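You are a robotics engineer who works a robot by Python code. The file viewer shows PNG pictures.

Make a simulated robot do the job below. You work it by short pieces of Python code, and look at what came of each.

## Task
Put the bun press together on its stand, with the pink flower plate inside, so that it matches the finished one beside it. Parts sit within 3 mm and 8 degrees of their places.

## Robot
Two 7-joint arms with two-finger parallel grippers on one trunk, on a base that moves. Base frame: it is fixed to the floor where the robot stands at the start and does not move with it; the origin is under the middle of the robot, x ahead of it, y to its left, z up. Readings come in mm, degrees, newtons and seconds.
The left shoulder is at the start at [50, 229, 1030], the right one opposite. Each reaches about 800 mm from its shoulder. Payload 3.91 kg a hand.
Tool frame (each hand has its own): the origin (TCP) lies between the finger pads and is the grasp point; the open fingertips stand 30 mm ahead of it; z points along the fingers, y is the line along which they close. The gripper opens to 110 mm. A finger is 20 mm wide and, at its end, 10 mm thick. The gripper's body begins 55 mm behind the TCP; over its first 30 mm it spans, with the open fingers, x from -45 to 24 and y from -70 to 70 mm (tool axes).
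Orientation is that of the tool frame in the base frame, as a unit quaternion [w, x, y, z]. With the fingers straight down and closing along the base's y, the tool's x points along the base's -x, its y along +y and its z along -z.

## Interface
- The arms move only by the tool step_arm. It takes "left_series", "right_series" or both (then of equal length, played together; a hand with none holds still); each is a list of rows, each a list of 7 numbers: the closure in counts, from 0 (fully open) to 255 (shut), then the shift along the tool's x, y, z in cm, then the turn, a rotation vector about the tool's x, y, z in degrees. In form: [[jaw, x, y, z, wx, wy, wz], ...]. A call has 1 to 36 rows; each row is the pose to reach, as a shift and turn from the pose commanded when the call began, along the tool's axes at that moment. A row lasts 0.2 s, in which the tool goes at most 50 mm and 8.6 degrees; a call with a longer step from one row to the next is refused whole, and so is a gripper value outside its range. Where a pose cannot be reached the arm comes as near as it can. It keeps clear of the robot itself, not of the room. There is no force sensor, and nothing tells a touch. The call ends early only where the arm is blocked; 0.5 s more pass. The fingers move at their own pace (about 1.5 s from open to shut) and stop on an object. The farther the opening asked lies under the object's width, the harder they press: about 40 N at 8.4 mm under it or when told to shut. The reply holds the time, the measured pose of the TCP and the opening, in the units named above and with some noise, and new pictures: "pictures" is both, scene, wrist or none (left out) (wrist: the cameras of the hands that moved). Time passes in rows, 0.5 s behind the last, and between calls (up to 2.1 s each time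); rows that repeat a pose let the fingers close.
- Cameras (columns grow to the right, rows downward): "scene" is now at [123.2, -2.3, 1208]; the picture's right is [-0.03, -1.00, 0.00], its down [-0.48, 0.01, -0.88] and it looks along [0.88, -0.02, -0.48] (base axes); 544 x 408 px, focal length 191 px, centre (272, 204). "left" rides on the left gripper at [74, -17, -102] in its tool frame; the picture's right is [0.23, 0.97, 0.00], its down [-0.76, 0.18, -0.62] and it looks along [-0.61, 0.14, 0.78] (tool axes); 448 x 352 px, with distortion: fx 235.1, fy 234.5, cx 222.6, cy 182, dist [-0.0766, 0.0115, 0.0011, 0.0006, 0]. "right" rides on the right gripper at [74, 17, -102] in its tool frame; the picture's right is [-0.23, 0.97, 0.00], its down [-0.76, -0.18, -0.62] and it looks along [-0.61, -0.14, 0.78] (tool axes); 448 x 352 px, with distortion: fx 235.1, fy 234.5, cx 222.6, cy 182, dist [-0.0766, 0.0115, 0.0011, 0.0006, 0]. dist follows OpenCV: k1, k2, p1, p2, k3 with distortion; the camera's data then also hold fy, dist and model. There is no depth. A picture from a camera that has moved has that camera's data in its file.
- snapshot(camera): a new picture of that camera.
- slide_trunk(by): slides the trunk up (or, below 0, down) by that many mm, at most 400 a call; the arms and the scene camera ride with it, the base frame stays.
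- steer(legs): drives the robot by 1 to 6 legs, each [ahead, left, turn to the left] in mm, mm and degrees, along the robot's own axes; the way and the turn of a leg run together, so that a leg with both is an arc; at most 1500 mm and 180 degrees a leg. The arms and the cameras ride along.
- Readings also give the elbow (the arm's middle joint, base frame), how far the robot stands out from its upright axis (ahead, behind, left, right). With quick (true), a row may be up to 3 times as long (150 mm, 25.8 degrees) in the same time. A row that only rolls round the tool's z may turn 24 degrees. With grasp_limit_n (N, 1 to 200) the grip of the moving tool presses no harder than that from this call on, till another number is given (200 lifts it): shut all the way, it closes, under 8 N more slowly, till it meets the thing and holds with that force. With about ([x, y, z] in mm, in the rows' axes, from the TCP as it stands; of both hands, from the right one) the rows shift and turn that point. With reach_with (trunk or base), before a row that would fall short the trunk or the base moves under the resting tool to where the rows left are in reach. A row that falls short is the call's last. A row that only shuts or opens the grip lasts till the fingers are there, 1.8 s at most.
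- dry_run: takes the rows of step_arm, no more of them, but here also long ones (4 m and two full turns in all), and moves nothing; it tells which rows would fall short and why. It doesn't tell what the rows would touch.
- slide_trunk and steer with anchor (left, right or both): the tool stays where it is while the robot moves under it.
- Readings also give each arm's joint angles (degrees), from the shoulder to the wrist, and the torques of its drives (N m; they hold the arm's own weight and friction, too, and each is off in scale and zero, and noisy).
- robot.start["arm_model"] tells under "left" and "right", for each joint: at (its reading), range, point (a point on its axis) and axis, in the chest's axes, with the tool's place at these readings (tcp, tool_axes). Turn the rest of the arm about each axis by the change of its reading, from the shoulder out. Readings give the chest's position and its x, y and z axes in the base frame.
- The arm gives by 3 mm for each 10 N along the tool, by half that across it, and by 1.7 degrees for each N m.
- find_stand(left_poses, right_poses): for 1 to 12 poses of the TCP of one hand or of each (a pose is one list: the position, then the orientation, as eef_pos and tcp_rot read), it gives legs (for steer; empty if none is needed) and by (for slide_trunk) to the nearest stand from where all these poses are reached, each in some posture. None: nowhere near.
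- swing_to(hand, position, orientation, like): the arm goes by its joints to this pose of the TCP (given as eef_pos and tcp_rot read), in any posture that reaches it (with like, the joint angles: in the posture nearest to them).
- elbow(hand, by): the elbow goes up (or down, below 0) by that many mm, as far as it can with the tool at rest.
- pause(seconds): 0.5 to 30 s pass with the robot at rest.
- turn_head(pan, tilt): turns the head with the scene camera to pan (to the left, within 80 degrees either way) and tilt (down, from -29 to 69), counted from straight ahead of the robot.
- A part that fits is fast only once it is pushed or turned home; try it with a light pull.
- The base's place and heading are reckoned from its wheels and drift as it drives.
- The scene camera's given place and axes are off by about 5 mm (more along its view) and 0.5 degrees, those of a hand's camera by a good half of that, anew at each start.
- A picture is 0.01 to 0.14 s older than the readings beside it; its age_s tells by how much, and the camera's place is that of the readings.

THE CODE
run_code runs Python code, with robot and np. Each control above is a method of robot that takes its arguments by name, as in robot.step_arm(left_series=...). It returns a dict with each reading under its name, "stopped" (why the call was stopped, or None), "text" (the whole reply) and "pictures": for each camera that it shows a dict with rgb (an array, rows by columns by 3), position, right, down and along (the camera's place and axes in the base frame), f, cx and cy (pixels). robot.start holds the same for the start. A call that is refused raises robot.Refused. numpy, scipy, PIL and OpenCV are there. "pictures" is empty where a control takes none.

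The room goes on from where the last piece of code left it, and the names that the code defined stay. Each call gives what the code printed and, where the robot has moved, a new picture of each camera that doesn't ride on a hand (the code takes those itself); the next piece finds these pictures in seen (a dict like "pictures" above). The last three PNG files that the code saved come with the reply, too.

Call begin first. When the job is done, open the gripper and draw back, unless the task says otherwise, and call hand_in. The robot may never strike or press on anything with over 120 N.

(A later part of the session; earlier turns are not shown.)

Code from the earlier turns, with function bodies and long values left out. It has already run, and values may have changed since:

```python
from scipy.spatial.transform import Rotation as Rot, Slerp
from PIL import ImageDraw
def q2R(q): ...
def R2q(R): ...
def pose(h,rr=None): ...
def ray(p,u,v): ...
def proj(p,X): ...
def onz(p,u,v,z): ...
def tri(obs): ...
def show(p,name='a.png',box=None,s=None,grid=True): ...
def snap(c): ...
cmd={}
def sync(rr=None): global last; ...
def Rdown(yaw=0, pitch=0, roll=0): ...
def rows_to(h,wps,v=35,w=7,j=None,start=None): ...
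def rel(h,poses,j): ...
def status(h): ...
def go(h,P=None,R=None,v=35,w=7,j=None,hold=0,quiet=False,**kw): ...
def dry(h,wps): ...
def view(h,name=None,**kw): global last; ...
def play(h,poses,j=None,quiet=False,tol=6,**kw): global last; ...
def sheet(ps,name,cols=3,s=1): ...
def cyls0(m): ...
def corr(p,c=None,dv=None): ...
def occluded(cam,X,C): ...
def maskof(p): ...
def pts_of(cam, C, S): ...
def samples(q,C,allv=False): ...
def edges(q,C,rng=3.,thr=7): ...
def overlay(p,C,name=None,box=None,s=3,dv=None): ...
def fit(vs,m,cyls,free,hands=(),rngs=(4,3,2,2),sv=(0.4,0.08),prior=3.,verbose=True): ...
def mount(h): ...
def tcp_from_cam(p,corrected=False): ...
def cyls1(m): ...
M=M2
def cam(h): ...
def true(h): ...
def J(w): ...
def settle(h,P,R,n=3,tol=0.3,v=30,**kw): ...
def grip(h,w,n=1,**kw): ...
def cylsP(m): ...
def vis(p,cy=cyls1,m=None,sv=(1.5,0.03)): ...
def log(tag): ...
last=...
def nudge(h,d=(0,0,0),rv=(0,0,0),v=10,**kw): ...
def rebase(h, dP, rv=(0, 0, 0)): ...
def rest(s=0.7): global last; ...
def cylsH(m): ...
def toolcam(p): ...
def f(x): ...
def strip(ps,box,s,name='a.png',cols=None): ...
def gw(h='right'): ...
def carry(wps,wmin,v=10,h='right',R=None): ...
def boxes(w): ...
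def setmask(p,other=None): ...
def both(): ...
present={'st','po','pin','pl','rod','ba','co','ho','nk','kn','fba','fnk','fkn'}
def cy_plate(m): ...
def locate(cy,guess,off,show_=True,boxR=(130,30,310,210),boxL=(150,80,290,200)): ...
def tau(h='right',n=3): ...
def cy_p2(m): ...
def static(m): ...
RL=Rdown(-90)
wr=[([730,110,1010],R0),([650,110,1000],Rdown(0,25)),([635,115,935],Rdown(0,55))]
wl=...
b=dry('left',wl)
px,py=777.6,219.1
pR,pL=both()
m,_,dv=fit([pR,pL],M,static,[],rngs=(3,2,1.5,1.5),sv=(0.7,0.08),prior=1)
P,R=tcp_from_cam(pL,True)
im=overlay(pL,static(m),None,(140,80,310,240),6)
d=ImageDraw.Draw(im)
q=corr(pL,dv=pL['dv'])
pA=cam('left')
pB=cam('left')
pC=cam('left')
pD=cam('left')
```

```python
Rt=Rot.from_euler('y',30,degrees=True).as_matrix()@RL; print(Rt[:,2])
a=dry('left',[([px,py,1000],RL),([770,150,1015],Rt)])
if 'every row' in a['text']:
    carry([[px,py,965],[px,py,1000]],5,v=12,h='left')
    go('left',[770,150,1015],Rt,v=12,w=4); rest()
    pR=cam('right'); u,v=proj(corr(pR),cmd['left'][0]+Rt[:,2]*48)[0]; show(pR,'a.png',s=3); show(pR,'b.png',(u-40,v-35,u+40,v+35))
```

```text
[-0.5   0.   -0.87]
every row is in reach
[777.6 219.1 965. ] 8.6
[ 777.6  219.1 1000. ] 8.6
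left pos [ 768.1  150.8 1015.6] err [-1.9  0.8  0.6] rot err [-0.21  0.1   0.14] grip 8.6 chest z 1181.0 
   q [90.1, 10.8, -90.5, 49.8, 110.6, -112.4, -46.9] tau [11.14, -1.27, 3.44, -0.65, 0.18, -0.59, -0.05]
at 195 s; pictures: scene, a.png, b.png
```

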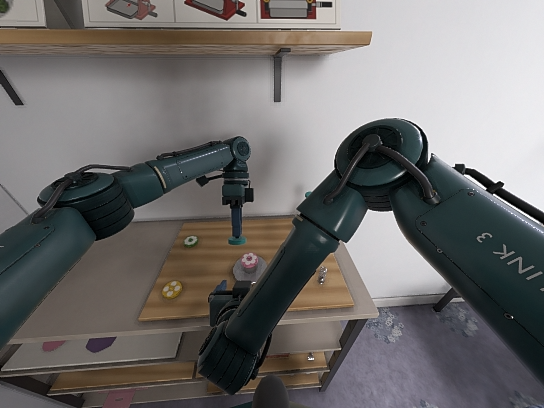

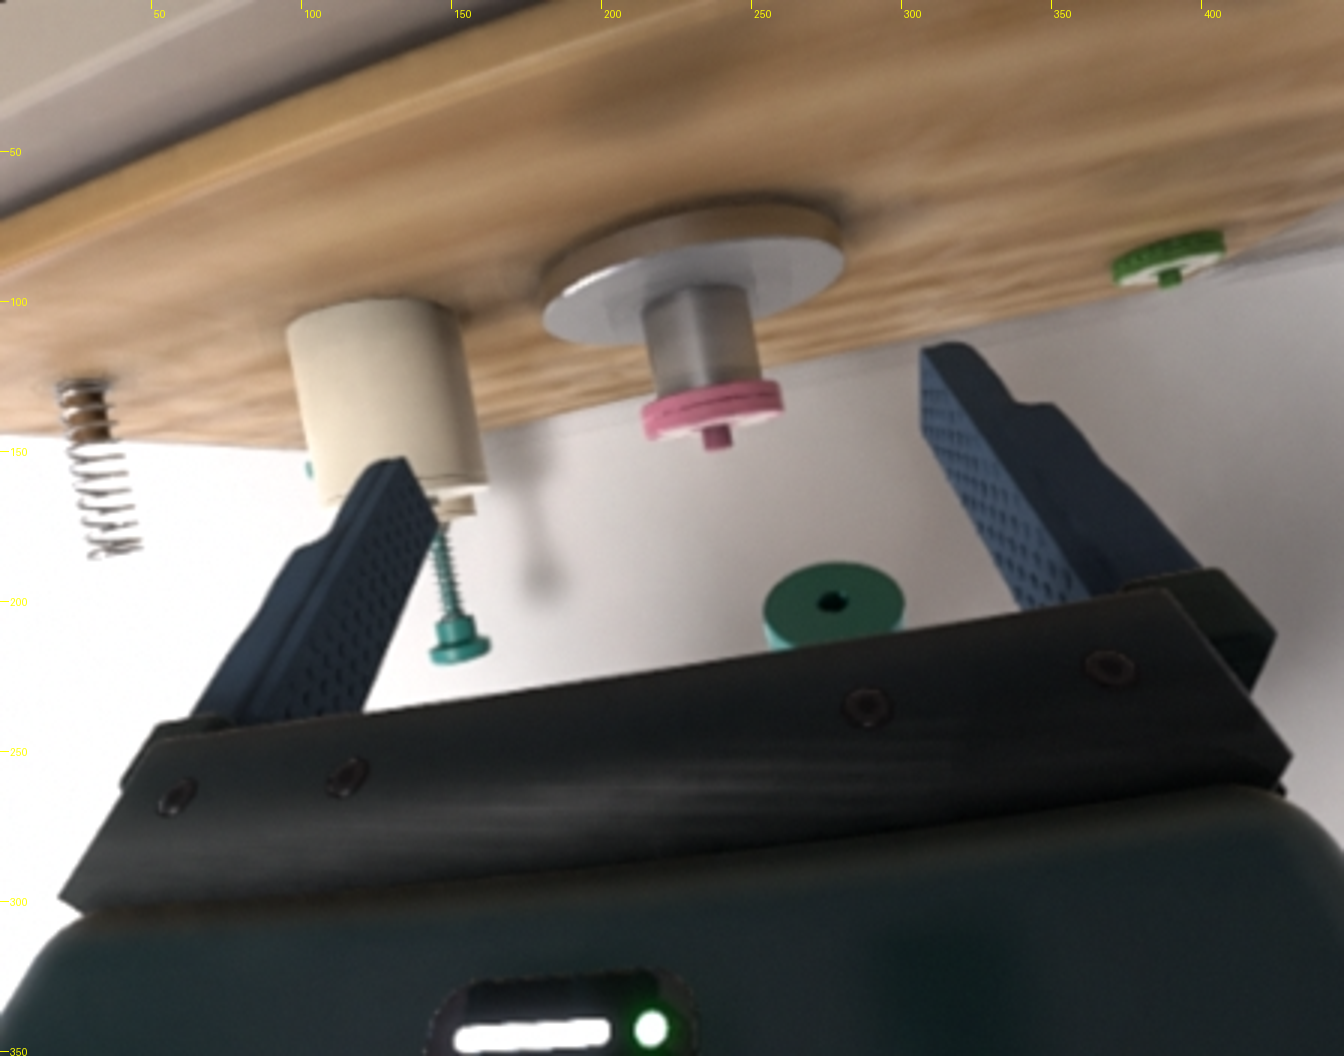

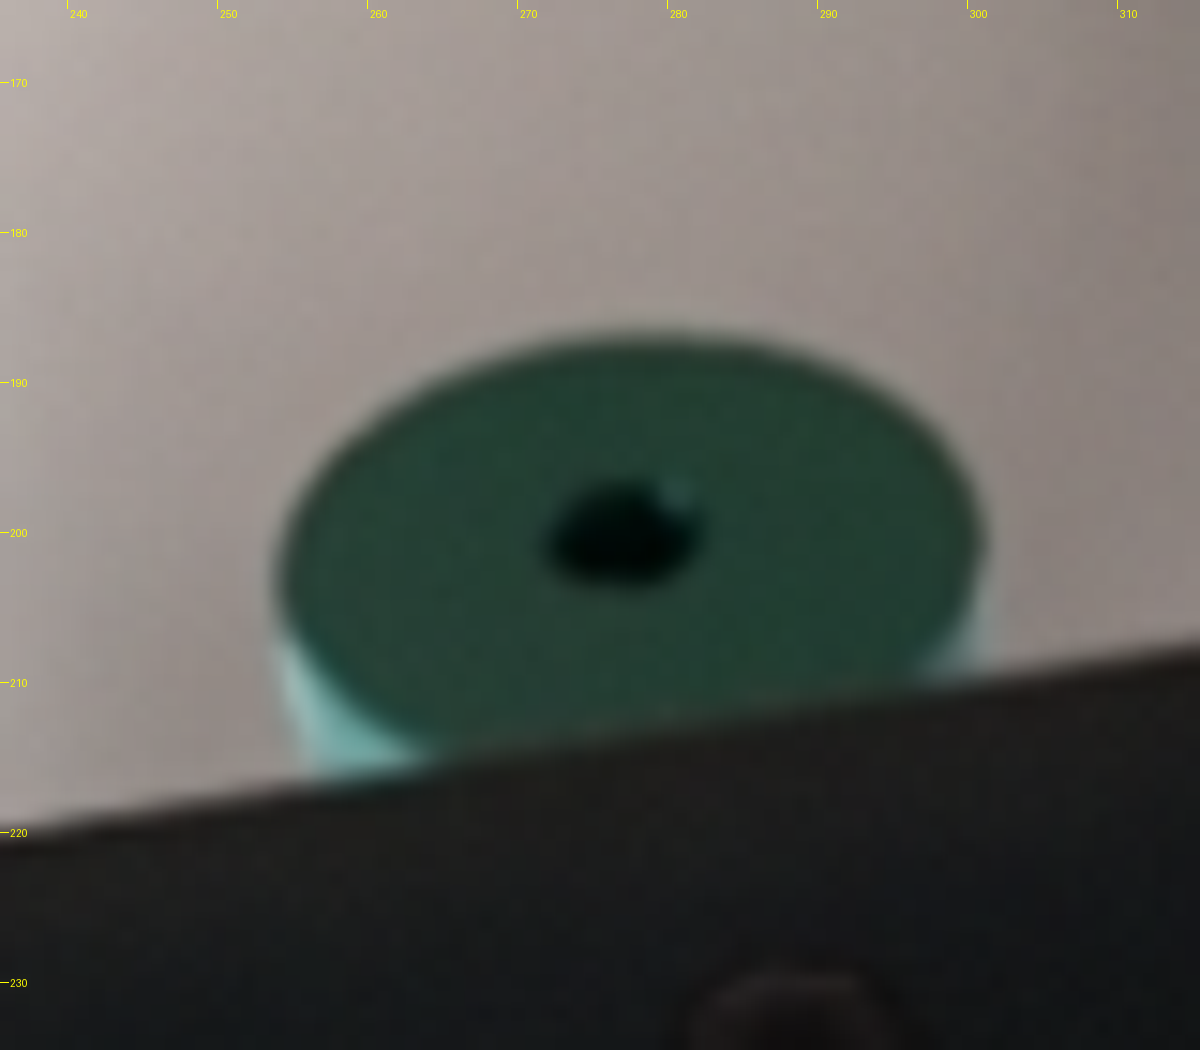

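```python
present-={'pl','rod'}
go('left',[M['sp_x'],M['sp_y'],1005],RL,v=12,w=4,quiet=True)
go('left',[M['sp_x'],M['sp_y']-0.5,969],RL,v=8,quiet=True); rest()
def cy_pl(m): return static(m)+[('hpl',m['hx'],m['hy'],m['hz']-0.2,m['hz']+10.3,m['hr'],''),('hrod',m['hx'],m['hy'],m['hz']+10.3,m['hz']+92.5,4.65,'nb')]
def locate(h,cy,guess,tgt,extra={},free=(),show_=True,sR=6,sL=6,half=(85,85),rngs=(3,2,1.5,1.5),zc=0):
    pR,pL=both(); m=dict(M,hx=guess[0],hy=guess[1],hz=guess[2],**extra)
    m,_,dv=fit([pR,pL],m,cy,['hx','hy','hz']+list(free),rngs=rngs,sv=(0.7,0.08),prior=2)
    pR['dv'],pL['dv']=dv
    P,R=tcp_from_cam(pR if h=='right' else pL,True); H=np.array([m['hx'],m['hy'],m['hz']])
    print('held-target',H-[m[tgt+'_x'],m[tgt+'_y'],0],'held-tcp',H-P,'tcp-cmd',P-cmd[h][0],'rot',Rot.from_matrix(R@cmd[h][1].T).as_rotvec(degrees=True),'tau',last[h+'_joint torques'][:4],'grip',gw(h))
    if show_:
        for p,n,s in((pR,'a.png',sR),(pL,'b.png',sL)):
            u,v=proj(corr(p),H+[0,0,zc])[0]; overlay(p,cy(m),n,(u-half[0],max(0,v-half[1]),u+half[0],v+half[1]),s)
    return H,m,pR,pL
H,m,pR,pL=locate('left',cy_pl,[M['sp_x'],M['sp_y'],921],'sp',dict(hr=23.4),['hr','sp_x','sp_y'])
```

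```text
n 542 med res 0.235 hx=742.96(0.25) hy=123.51(0.36) hz=921.73(0.24) hr=23.34(0.22) sp_x=743.60(0.38) sp_y=123.22(0.26)
dv rms [0.64 0.04 0.65 0.01 0.04 0.01]
held-target [ -0.64   0.29 921.73] held-tcp [ -0.99   0.88 -48.41] tcp-cmd [ 0.48 -0.11  1.14] rot [-0.04  0.01 -0.1 ] tau [10.02, -0.2, 5.54, -0.63] grip 8.6
at 199 s; pictures: scene, a.png, b.png
```

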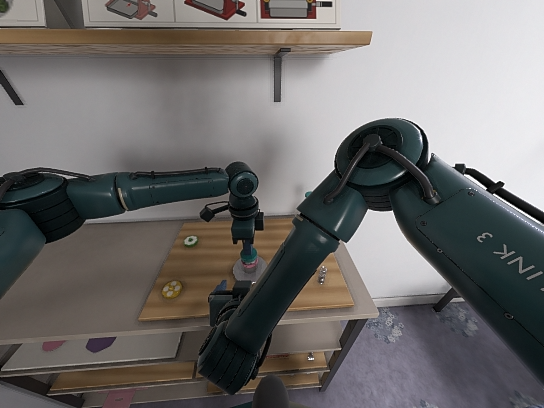

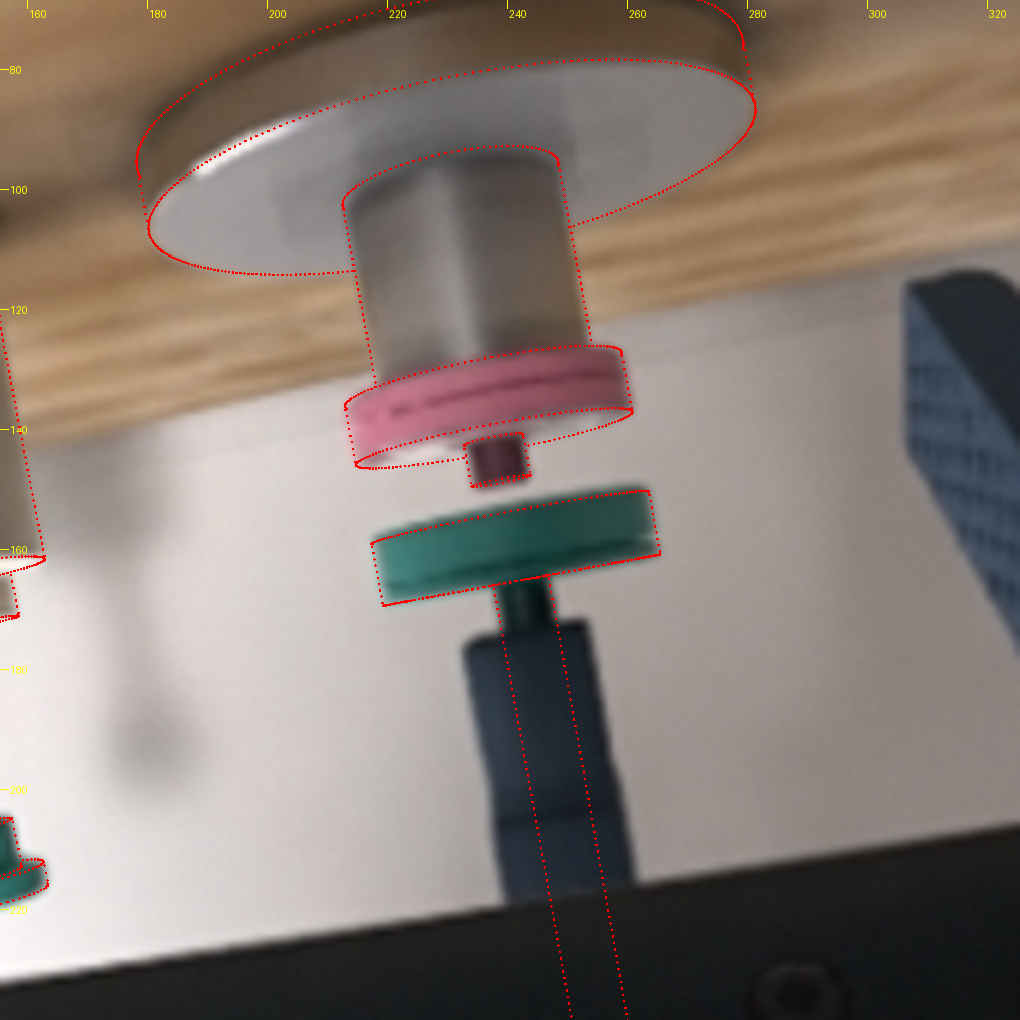

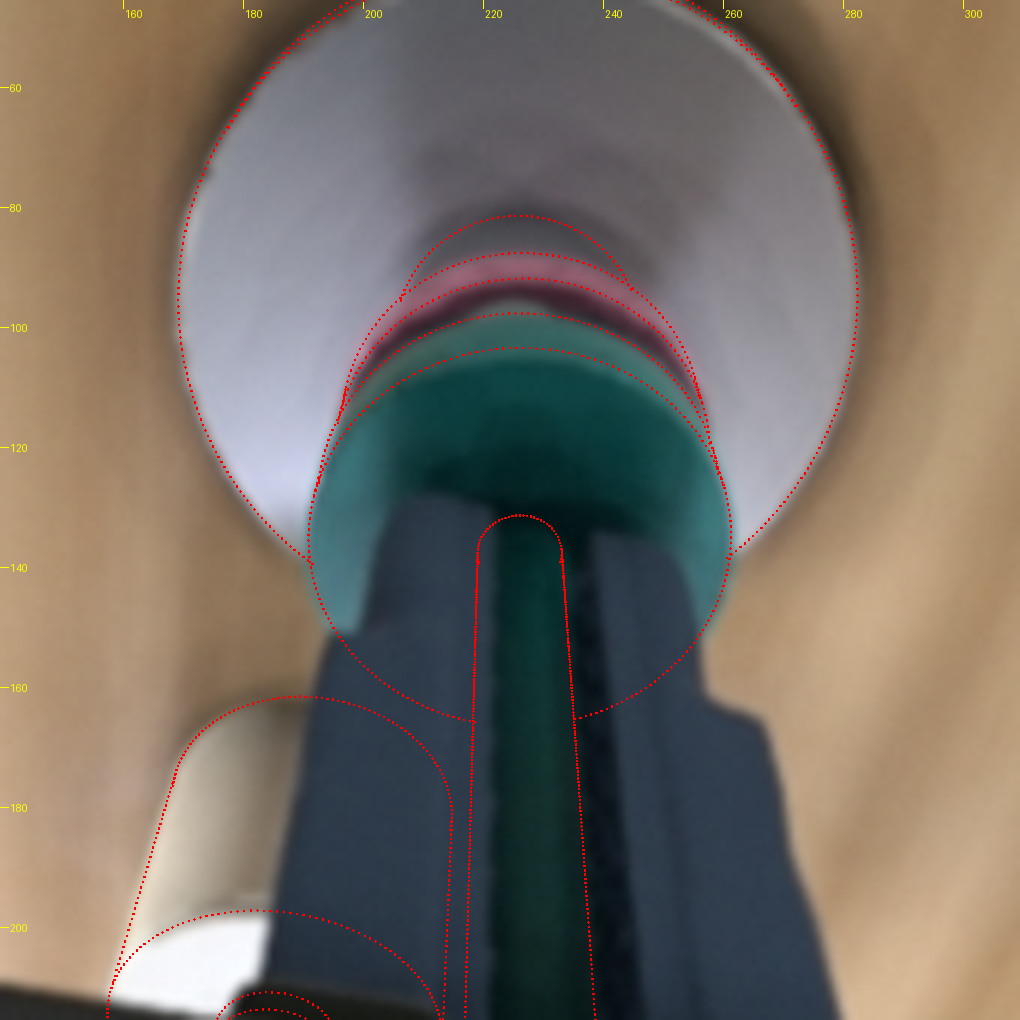

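```python
M['sp_x'],M['sp_y']=743.5,123.25
nudge('left',[0.55,-0.35,-4.5],v=3); rest()
H,m,pR,pL=locate('left',cy_pl,H+[0.55,-0.35,-4.5],'sp',dict(hr=23.35),[],half=(50,50),sR=10,sL=10)
```

```text
n 541 med res 0.265 hx=742.89(0.22) hy=123.44(0.23) hz=916.99(0.26)
dv rms [1.06 0.14 0.39 0.01 0.06 0.01]
held-target [ -0.61   0.19 916.99] held-tcp [ -1.     0.88 -48.01] tcp-cmd [-0.12  0.16  0.5 ] rot [-0.06  0.02 -0.14] tau [10.41, -0.89, 5.52, -0.38] grip 8.6
at 200 s; pictures: scene, a.png, b.png
```

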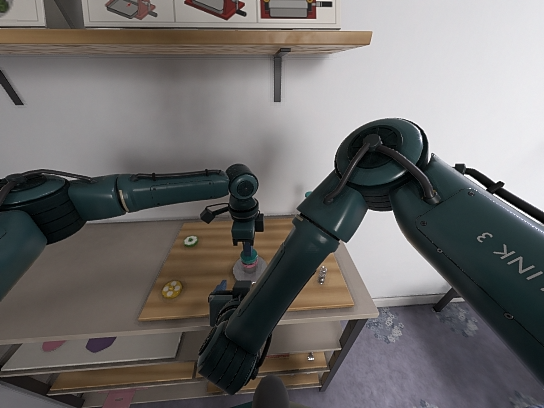

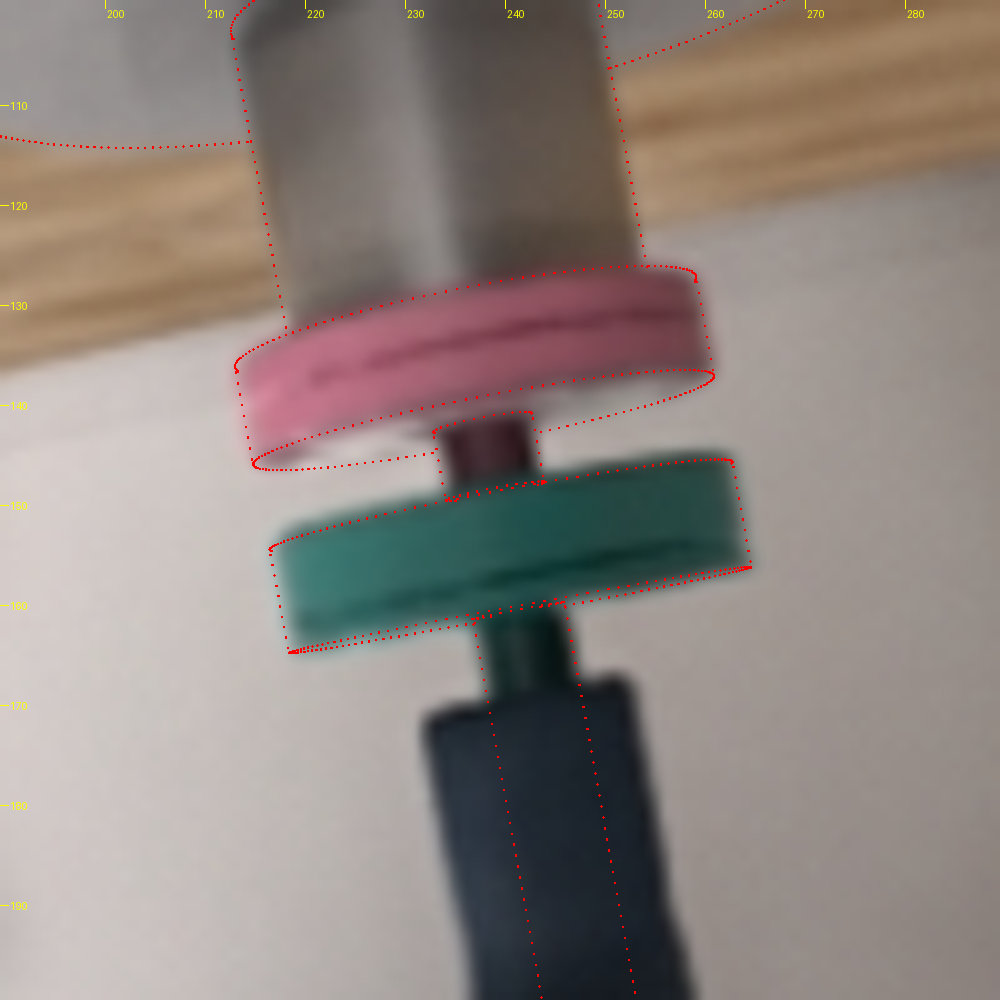

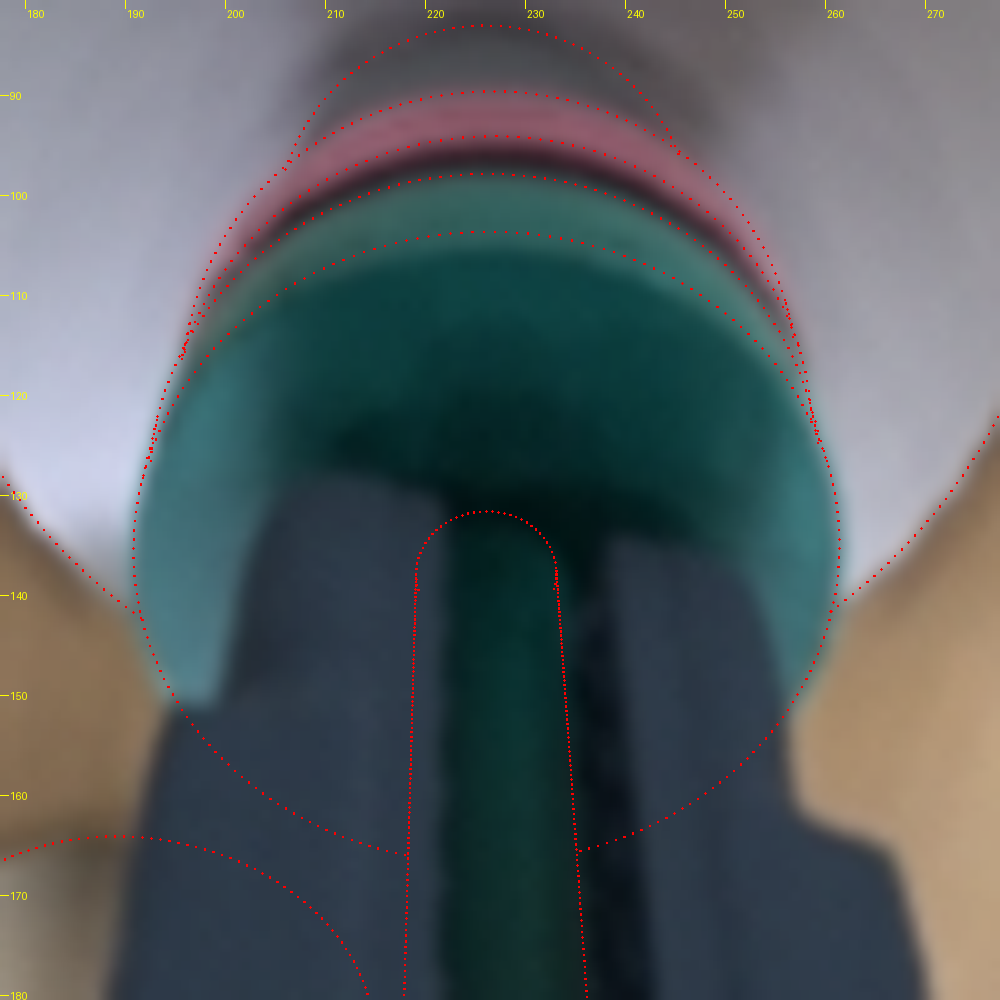

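```python
def cy_pl(m): return static(m)+[('hpl',m['hx'],m['hy'],m['hz']-0.2,m['hz']+11.1,m['hr'],'nf'),('hrod',m['hx'],m['hy'],m['hz']+11.1,m['hz']+92.5,4.65,'nb')]
nudge('left',[0.5,-0.5,0]); rest()
H,m,pR,pL=locate('left',cy_pl,H+[0.5,-0.5,-0.6],'sp',dict(hr=23.35),[],show_=False)
t0=tau('left'); print(t0)
e=H[:2]-[M['sp_x'],M['sp_y']]
if np.linalg.norm(e)<0.45:
    for i in range(6):
        nudge('left',[0,0,-1.5]); t=tau('left'); print(i,cmd['left'][0][2],t-t0)
        H,m,pR,pL=locate('left',cy_pl,H+[0,0,-1.0],'sp',dict(hr=23.35),[],half=(50,50),sR=10,sL=10)
        if t[0]-t0[0]<-0.9: break
```

```text
n 494 med res 0.243 hx=743.89(0.27) hy=122.43(0.25) hz=916.06(0.25)
dv rms [0.57 0.04 0.55 0.01 0.04 0.01]
held-target [  0.39  -0.82 916.06] held-tcp [ -0.96   0.67 -49.24] tcp-cmd [ 0.34 -0.13  0.8 ] rot [-0.09  0.03 -0.08] tau [10.13, -0.74, 5.14, -0.64] grip 8.6
[10.18 -0.71  5.27 -0.58 -0.03 -0.01 -0.06]
at 202 s; pictures: scene
```

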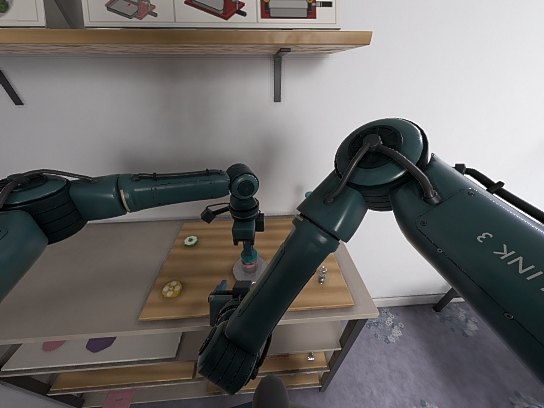

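```python
def center(h,cy,H,tgt,extra={},tol=0.35,n=6,bias=(0,0),gain=0.85,**kw):
    for i in range(n):
        H,m,pR,pL=locate(h,cy,H,tgt,extra,[],show_=False,**kw)
        e=H[:2]-[M[tgt+'_x'],M[tgt+'_y']]-np.array(bias)
        if np.linalg.norm(e)<tol: return H,True
        d=np.r_[-gain*e,0]; nudge(h,d); rest(); H=H+d
    return H,False
import io,contextlib
_fit=fit
def fit(*a,**k):
    k.setdefault('verbose',VERB); return _fit(*a,**k)
VERB=False
H,ok=center('left',cy_pl,H,'sp',dict(hr=23.35))
H,m,pR,pL=locate('left',cy_pl,H,'sp',dict(hr=23.35),[],half=(50,50),sR=10,sL=10)
```

```text
held-target [  0.42  -0.83 916.02] held-tcp [ -0.95   0.63 -49.31] tcp-cmd [ 0.37 -0.1   0.83] rot [-0.1   0.02 -0.07] tau [10.1, -0.58, 5.31, -0.51] grip 8.6
held-target [ -0.25   0.01 915.95] held-tcp [ -0.93   0.67 -48.82] tcp-cmd [0.02 0.   0.26] rot [-0.02  0.09 -0.16] tau [10.07, -1.28, 5.2, -0.16] grip 8.6
held-target [ -0.26   0.03 915.94] held-tcp [ -0.94   0.69 -48.81] tcp-cmd [0.02 0.   0.25] rot [-0.02  0.09 -0.16] tau [10.07, -1.28, 5.2, -0.16] grip 8.6
at 204 s; pictures: scene, a.png, b.png
```

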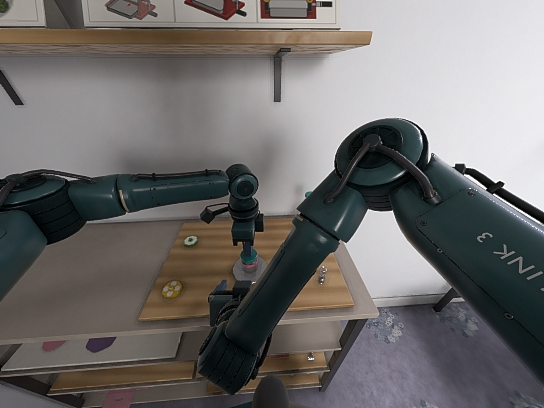

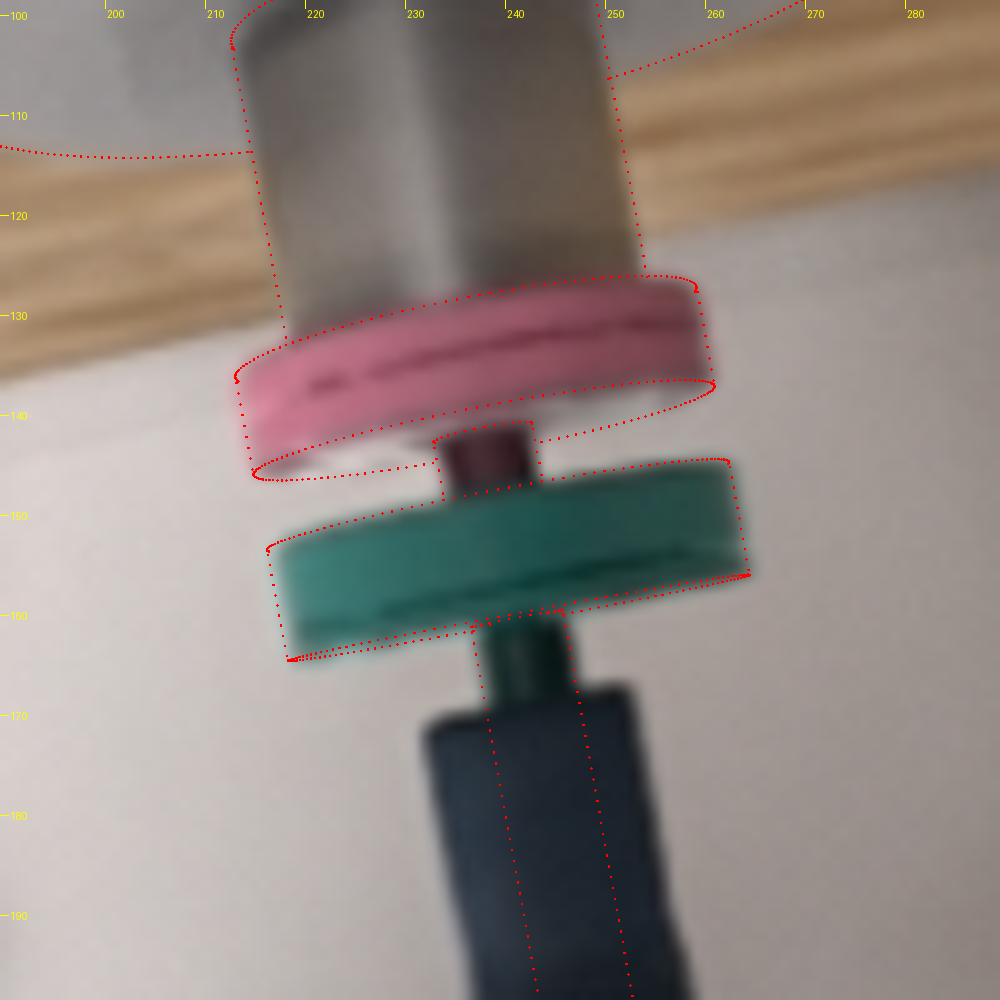

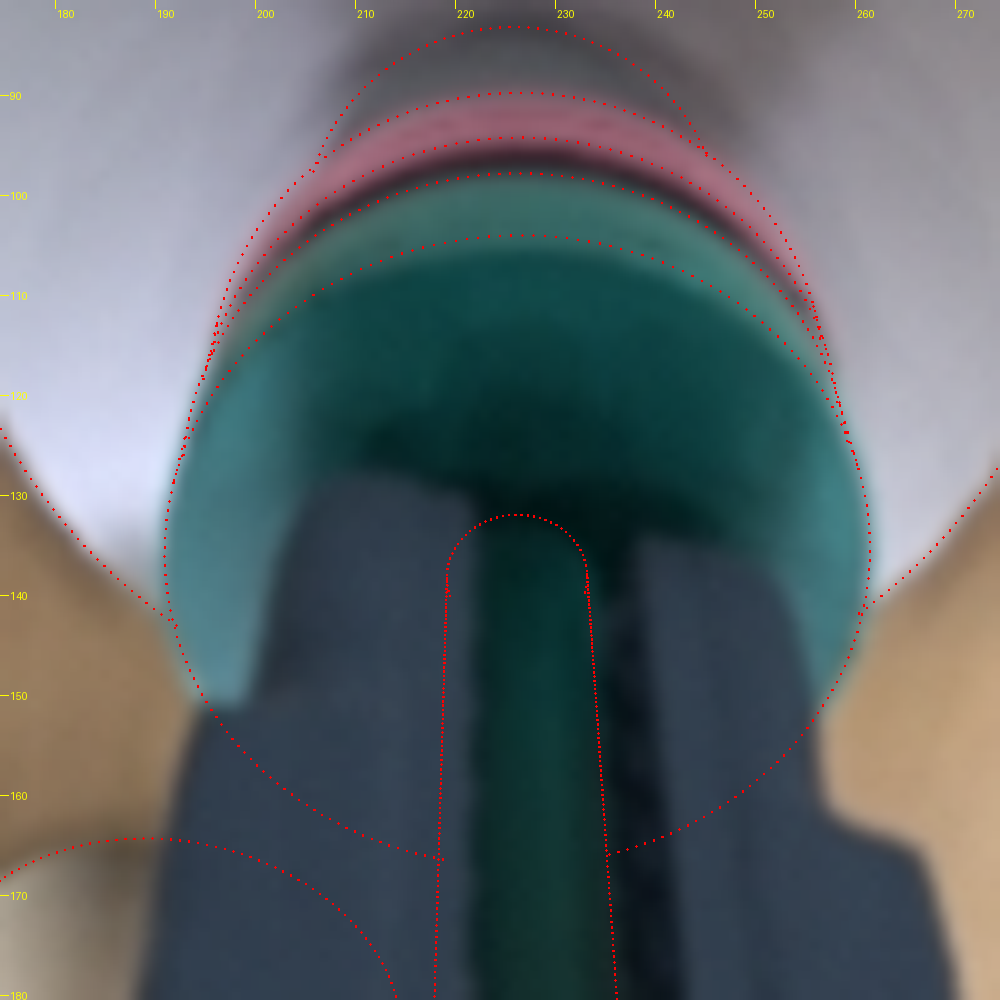

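```python
t0=tau('left'); print(t0)
for i in range(7):
    nudge('left',[0.15,-0.3,-1.5] if i==0 else [0,0,-1.5]); t=tau('left'); print(i,cmd['left'][0][2],t-t0)
    H,m,pR,pL=locate('left',cy_pl,H+[0,0,-1.0],'sp',dict(hr=23.35),[],half=(50,50),sR=10,sL=10)
    if t[0]-t0[0]<-1.1: break
```

```text
[10.04 -1.08  5.32 -0.32 -0.03 -0.05 -0.02]
0 963.0 [-0.23 -0.21 -0.   -0.19  0.04  0.11 -0.02]
held-target [ -0.43  -0.76 914.76] held-tcp [ -0.91   0.65 -49.22] tcp-cmd [-0.32 -0.45  0.98] rot [ 0.01  0.06 -0.04] tau [9.72, -0.96, 5.45, -0.39] grip 8.6
1 961.5 [-0.16  0.15 -0.09 -0.09  0.03  0.1  -0.02]
held-target [ -0.74   0.77 913.24] held-tcp [ -1.12   2.25 -48.89] tcp-cmd [-0.42 -0.52  0.63] rot [-0.08 -0.06 -0.08] tau [9.84, -0.95, 5.12, -0.55] grip 8.6
2 960.0 [-0.16  0.21  0.03 -0.2  -0.01  0.13  0.  ]
held-target [ -0.52   0.53 911.85] held-tcp [ -1.16   2.02 -48.83] tcp-cmd [-0.16 -0.53  0.67] rot [-0.02  0.08 -0.11] tau [10.22, -0.94, 5.4, -0.47] grip 8.6
3 958.5 [-0.07  0.26  0.02 -0.22  0.    0.1  -0.  ]
held-target [ -0.4    0.37 910.67] held-tcp [ -1.02   1.78 -48.91] tcp-cmd [-0.19 -0.45  1.08] rot [-0.03  0.07 -0.1 ] tau [10.17, -0.82, 5.45, -0.64] grip 8.6
4 957.0 [-0.09  0.05 -0.08 -0.12 -0.    0.04 -0.02]
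held-target [ -0.23  -0.28 908.16] held-tcp [ -0.92   0.92 -49.65] tcp-cmd [-0.11 -0.25  0.81] rot [-0.11  0.13 -0.07] tau [10.04, -0.73, 5.27, -0.53] grip 8.6
5 955.5 [-0.89 -0.28 -0.63 -0.08  0.08  0.24  0.  ]
held-target [ -0.26  -0.4  907.98] held-tcp [ -0.93   0.52 -49.72] tcp-cmd [-0.13  0.03  2.2 ] rot [-0.08  0.1  -0.05] tau [8.98, -1.27, 4.6, -0.25] grip 8.6
6 954.0 [-1.4   0.22 -1.1  -0.02 -0.03  0.3  -0.04]
held-target [ -0.23  -0.38 907.98] held-tcp [ -0.91   0.53 -49.66] tcp-cmd [-0.12  0.04  3.65] rot [-0.12  0.08 -0.06] tau [8.66, -1.04, 4.09, -0.33] grip 8.6
at 215 s; pictures: scene, a.png, b.png
```

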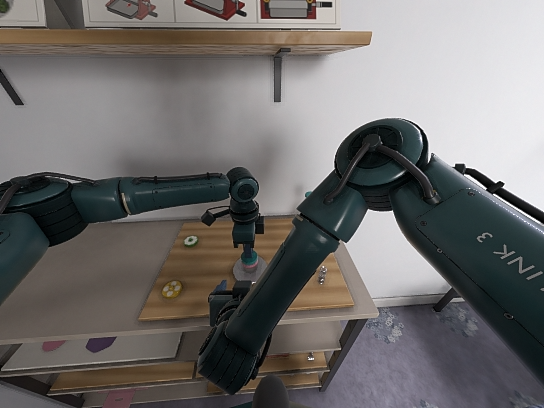

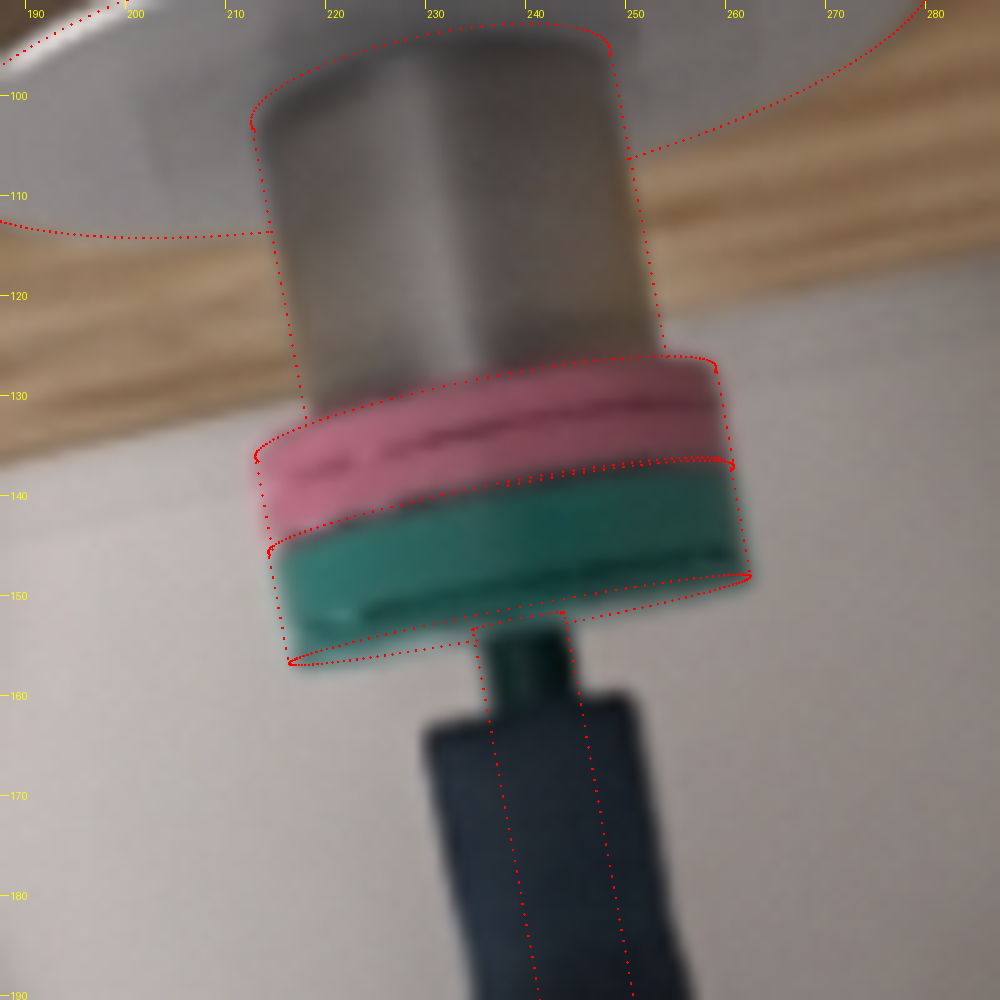

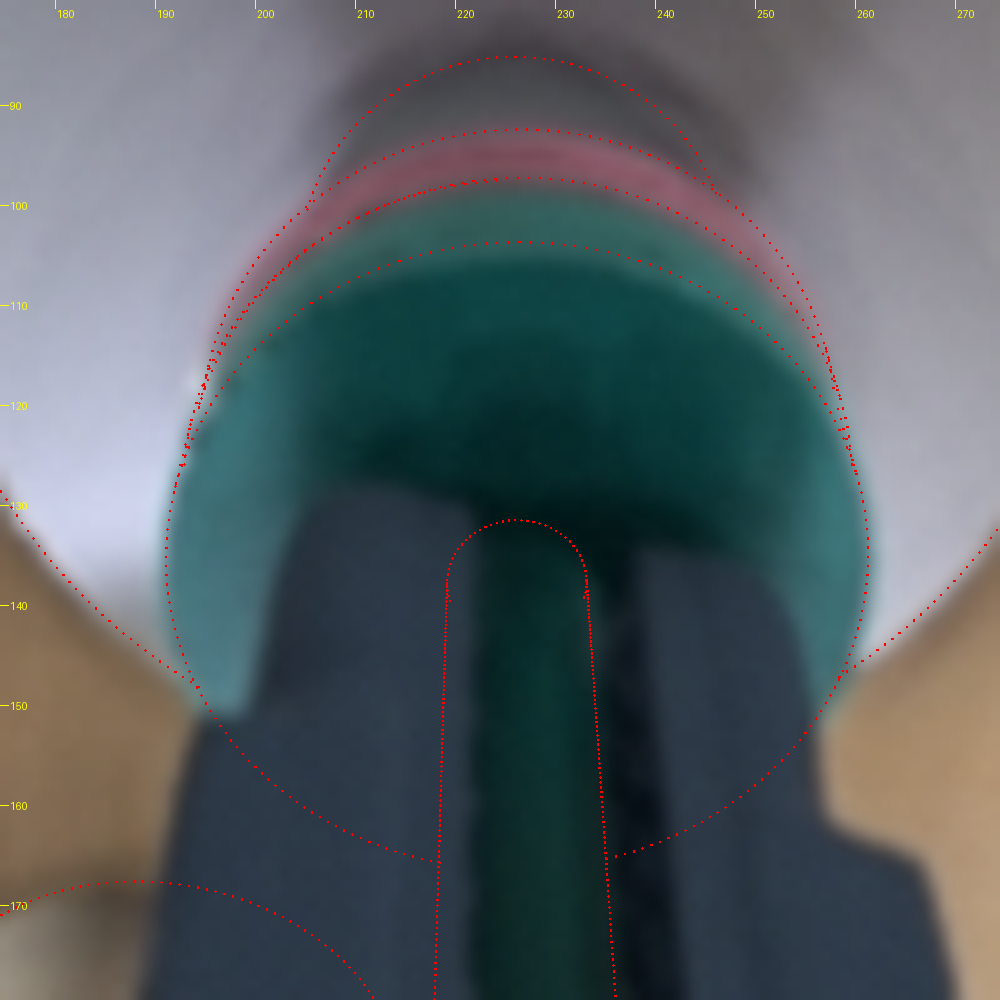

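```python
z0=cmd['left'][0].copy(); zc=956.9
a=cam('right')
go('left',[z0[0],z0[1],zc+2.5],v=2,quiet=True); t=tau('left'); print(t-t0); b=cam('right')
strip([a,b],(200,110,280,180),9)
```

```text
[ 0.13  0.52  0.01 -0.19  0.02 -0.01  0.  ]
at 217 s; pictures: scene, a.png
```

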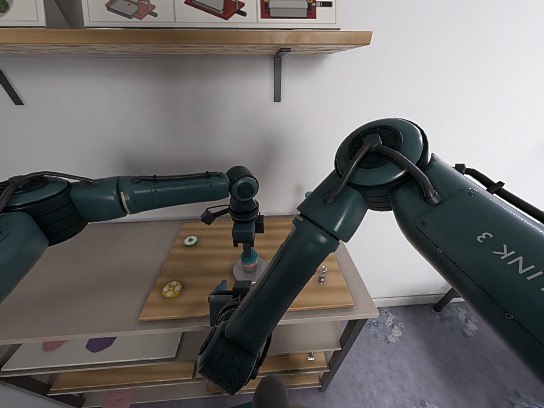

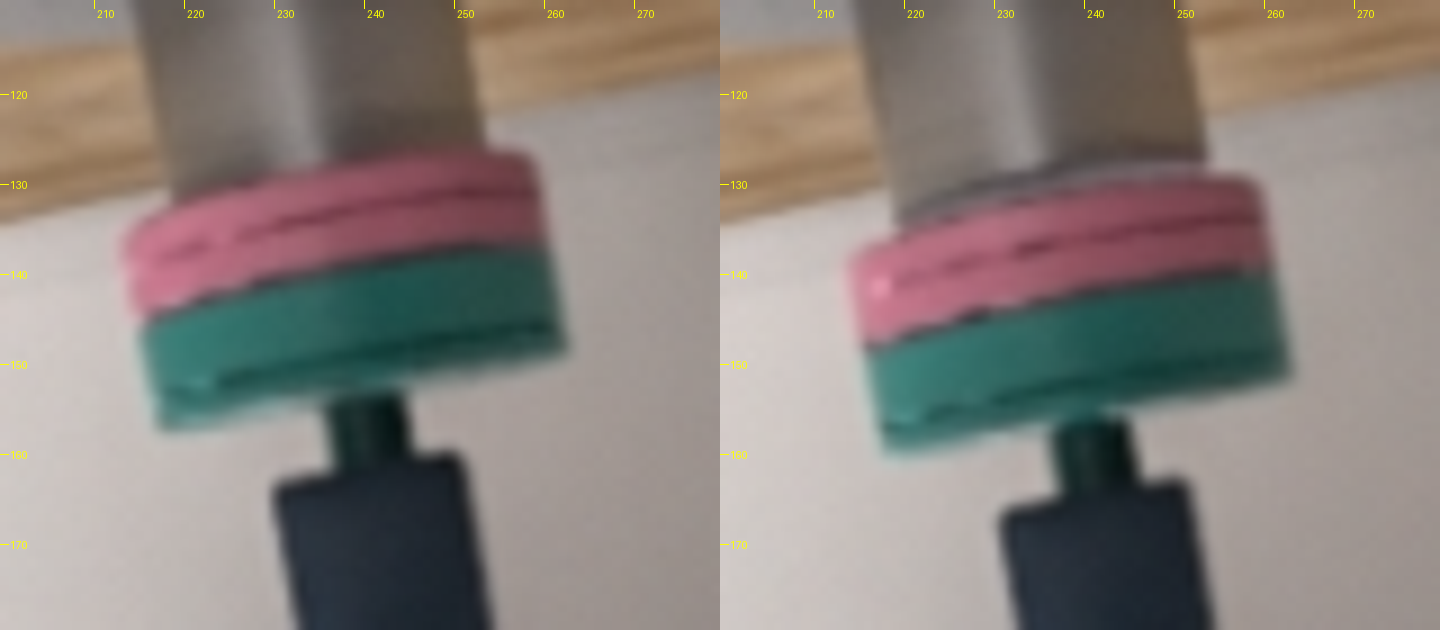

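```python
go('left',[z0[0],z0[1],zc-0.5],v=1.5,quiet=True); print(tau('left')-t0)
go('left',[z0[0],z0[1],zc-4],v=1.5,quiet=True); print(tau('left')-t0); a=cam('right')
go('left',[z0[0],z0[1],zc-0.3],v=2,quiet=True); print(tau('left')-t0)
grip('left',40); rest()
nudge('left',[0,0,85],v=12); rest()
grip('left',110)
def cy_pl(m): return static(m)+[('hpl',m['hx'],m['hy'],m['hz']-0.2,m['hz']+11.1,23.35,'nf'),('hrod',m['hx'],m['hy'],m['hz']+11.1,m['hz']+m['hh'],4.65,'nb')]
VERB=True
H,m,pR,pL=locate('left',cy_pl,[743.3,123.2,908],'sp',dict(hh=92.5),['hh','sp_x','sp_y'],zc=30,half=(80,90))
VERB=False; print(cmd['left'][0])
```

```text
[-0.07  0.07  0.11 -0.12 -0.    0.02 -0.02]
[-2.38 -0.48 -2.15 -0.41 -0.12  0.38 -0.01]
[-0.74  0.48 -0.55  0.04  0.04  0.06  0.  ]
grip left 40.3
grip left 110.1
n 647 med res 0.226 hx=743.45(0.25) hy=123.15(0.23) hz=908.20(0.29) hh=93.17(0.94) sp_x=744.50(0.69) sp_y=123.23(0.36)
dv rms [0.54 0.08 0.34 0.01 0.03 0.01]
held-target [ -1.06  -0.08 908.2 ] held-tcp [  -0.24    1.07 -134.39] tcp-cmd [-0.61 -0.22  0.99] rot [-0.14 -0.02 -0.05] tau [9.8, -0.71, 5.3, -0.95] grip 110.1
[ 744.3   122.29 1041.6 ]
at 227 s; pictures: scene, a.png, b.png
```

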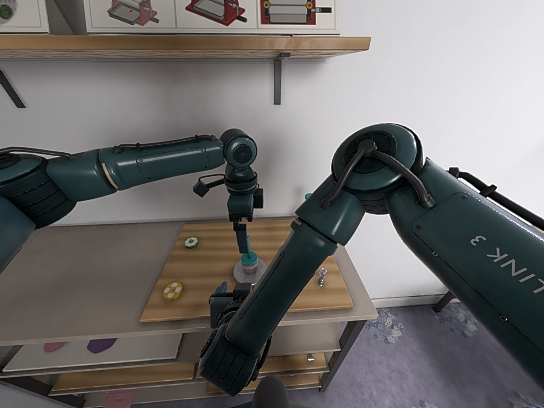

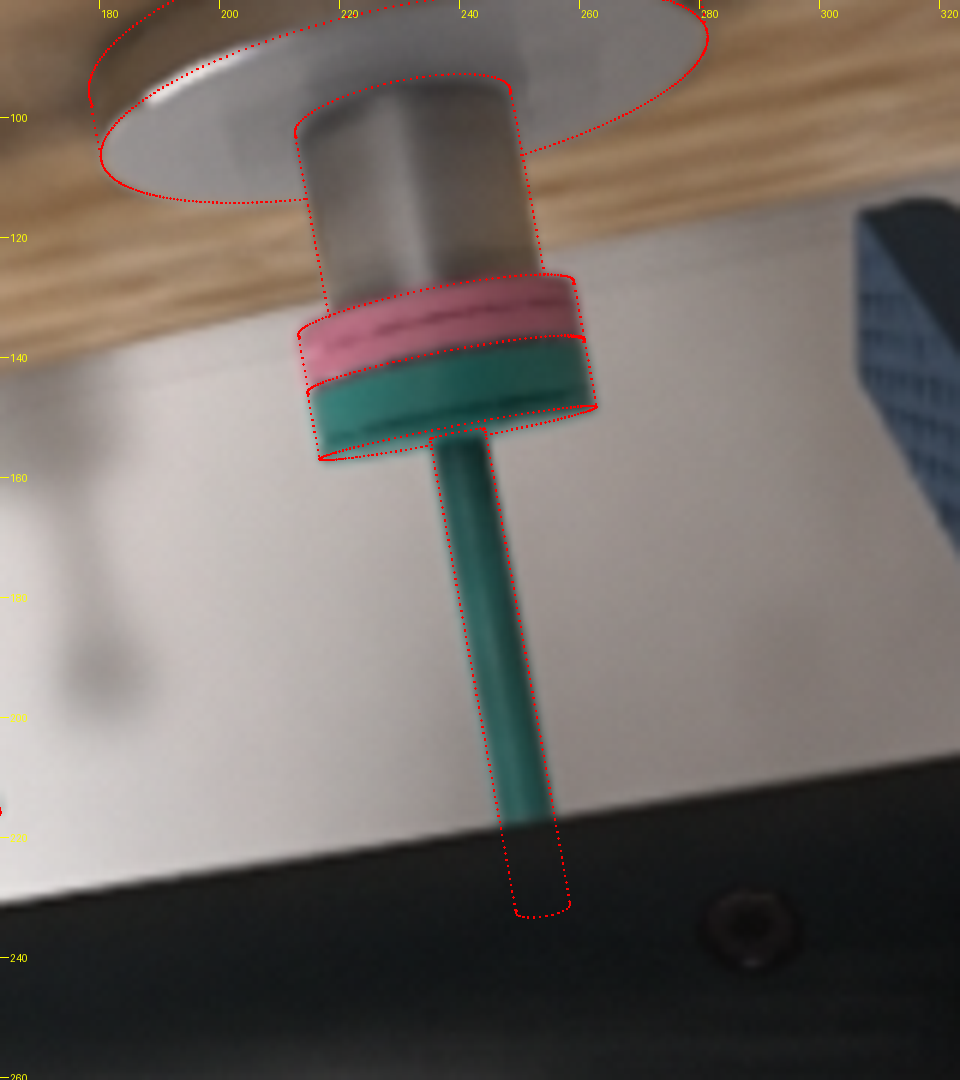

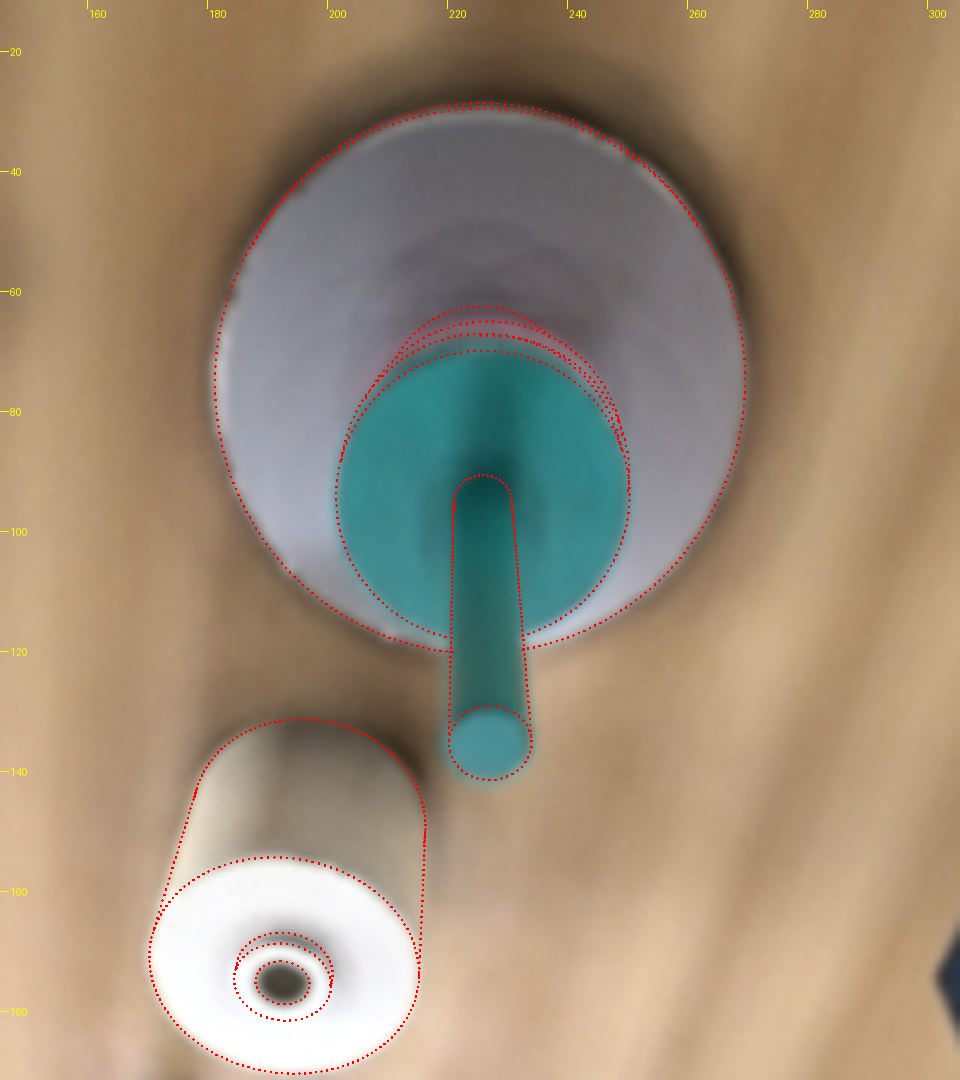

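```python
M.update(sp_x=743.45,sp_y=123.2,spl_z=908.2,rod_top=1001.1)
def static(m):
    C=[c for c in cyls1(m) if c[0] in present]
    if 'spk' in present: C+=[('spk',m['sp_x'],m['sp_y'],m['sp_z']-0.3,m['spl_z']-0.2,23.3,'')]
    if 'spl' in present: C+=[('spl',m['sp_x'],m['sp_y'],m['spl_z']-0.2,m['spl_z']+11.1,23.35,'nf')]
    if 'srod' in present: C+=[('srod',m['sp_x'],m['sp_y'],m['spl_z']+11.1,m['rod_top'],4.65,'nb')]
    return C
present|={'spl','srod'}
wl=[([744,200,1060],RL),([725,270,1050],Rdown(-85,30)),([722,280,1005],Rdown(-83,62))]
b=dry('left',wl)
if 'every row' in b['text']:
    for P,R in wl: go('left',P,R,v=25,quiet=True)
    status('left')
RB=Rdown(0,50); zt=RB[:,2]
bx,by=M['ba_x'],M['ba_y']; G=np.array([bx,by+0.45,891])-13*zt
print(G)
wr=[([640,60,935],Rdown(0,52)),(G-70*zt,RB),(G,RB),(G+[0,0,160],RB),(G+[16,104,160],RB),(G+[16,104,10],RB),(G+[16,104,10]-70*zt,RB)]
a=dry('right',wr)
```

```text
every row is in reach
left pos [ 721.7  280.5 1006. ] err [-0.3  0.5  1. ] rot err [-0.28 -0.12  0.06] grip 110.1 chest z 1183.6 
   q [62.7, 68.9, -72.0, 97.8, 140.3, -56.0, -78.3] tau [6.66, 4.27, 5.61, 0.38, 0.65, 0.25, -0.05]
[717.26  19.65 899.36]
every row is in reach
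at 231 s; pictures: scene
```

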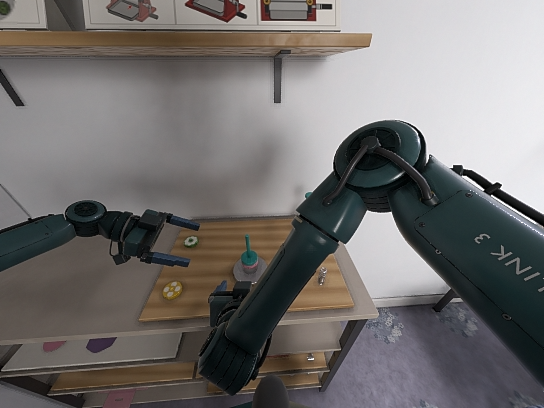

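```python
go('right',*wr[0],v=20,quiet=True); go('right',*wr[1],v=20,quiet=True); grip('right',78); rest()
def check(h,fr=(),cy=None):
    cy=cy or static
    pR,pL=both()
    m,_,dv=fit([pR,pL],M,cy,list(fr),rngs=(3,2,1.5,1.5),sv=(0.7,0.08),prior=1); pR['dv'],pL['dv']=dv
    P,R=tcp_from_cam(pR if h=='right' else pL,True); dP=P-cmd[h][0]; rv=Rot.from_matrix(R@cmd[h][1].T).as_rotvec(degrees=True)
    print('tcp',P,'tcp-cmd',dP,'rot',rv,{k:round(m[k],2) for k in fr})
    return dP,rv,m,pR,pL
dP,rv,m,pR,pL=check('right'); rebase('right',dP*0.8,rv*0.6)
go('right',G,RB,v=10,quiet=True); rest()
dP,rv,m,pR,pL=check('right'); overlay(pR,static(M),'a.png'); overlay(pL,static(M),'b.png')
```

```text
grip right 78.1
tcp [662.74  19.82 943.92] tcp-cmd [-0.89  0.17 -0.43] rot [ 0.06 -0.35  0.11] {}
tcp [718.29  19.57 899.79] tcp-cmd [ 1.03 -0.08  0.44] rot [0.06 0.24 0.01] {}
at 238 s; pictures: scene, a.png, b.png
```

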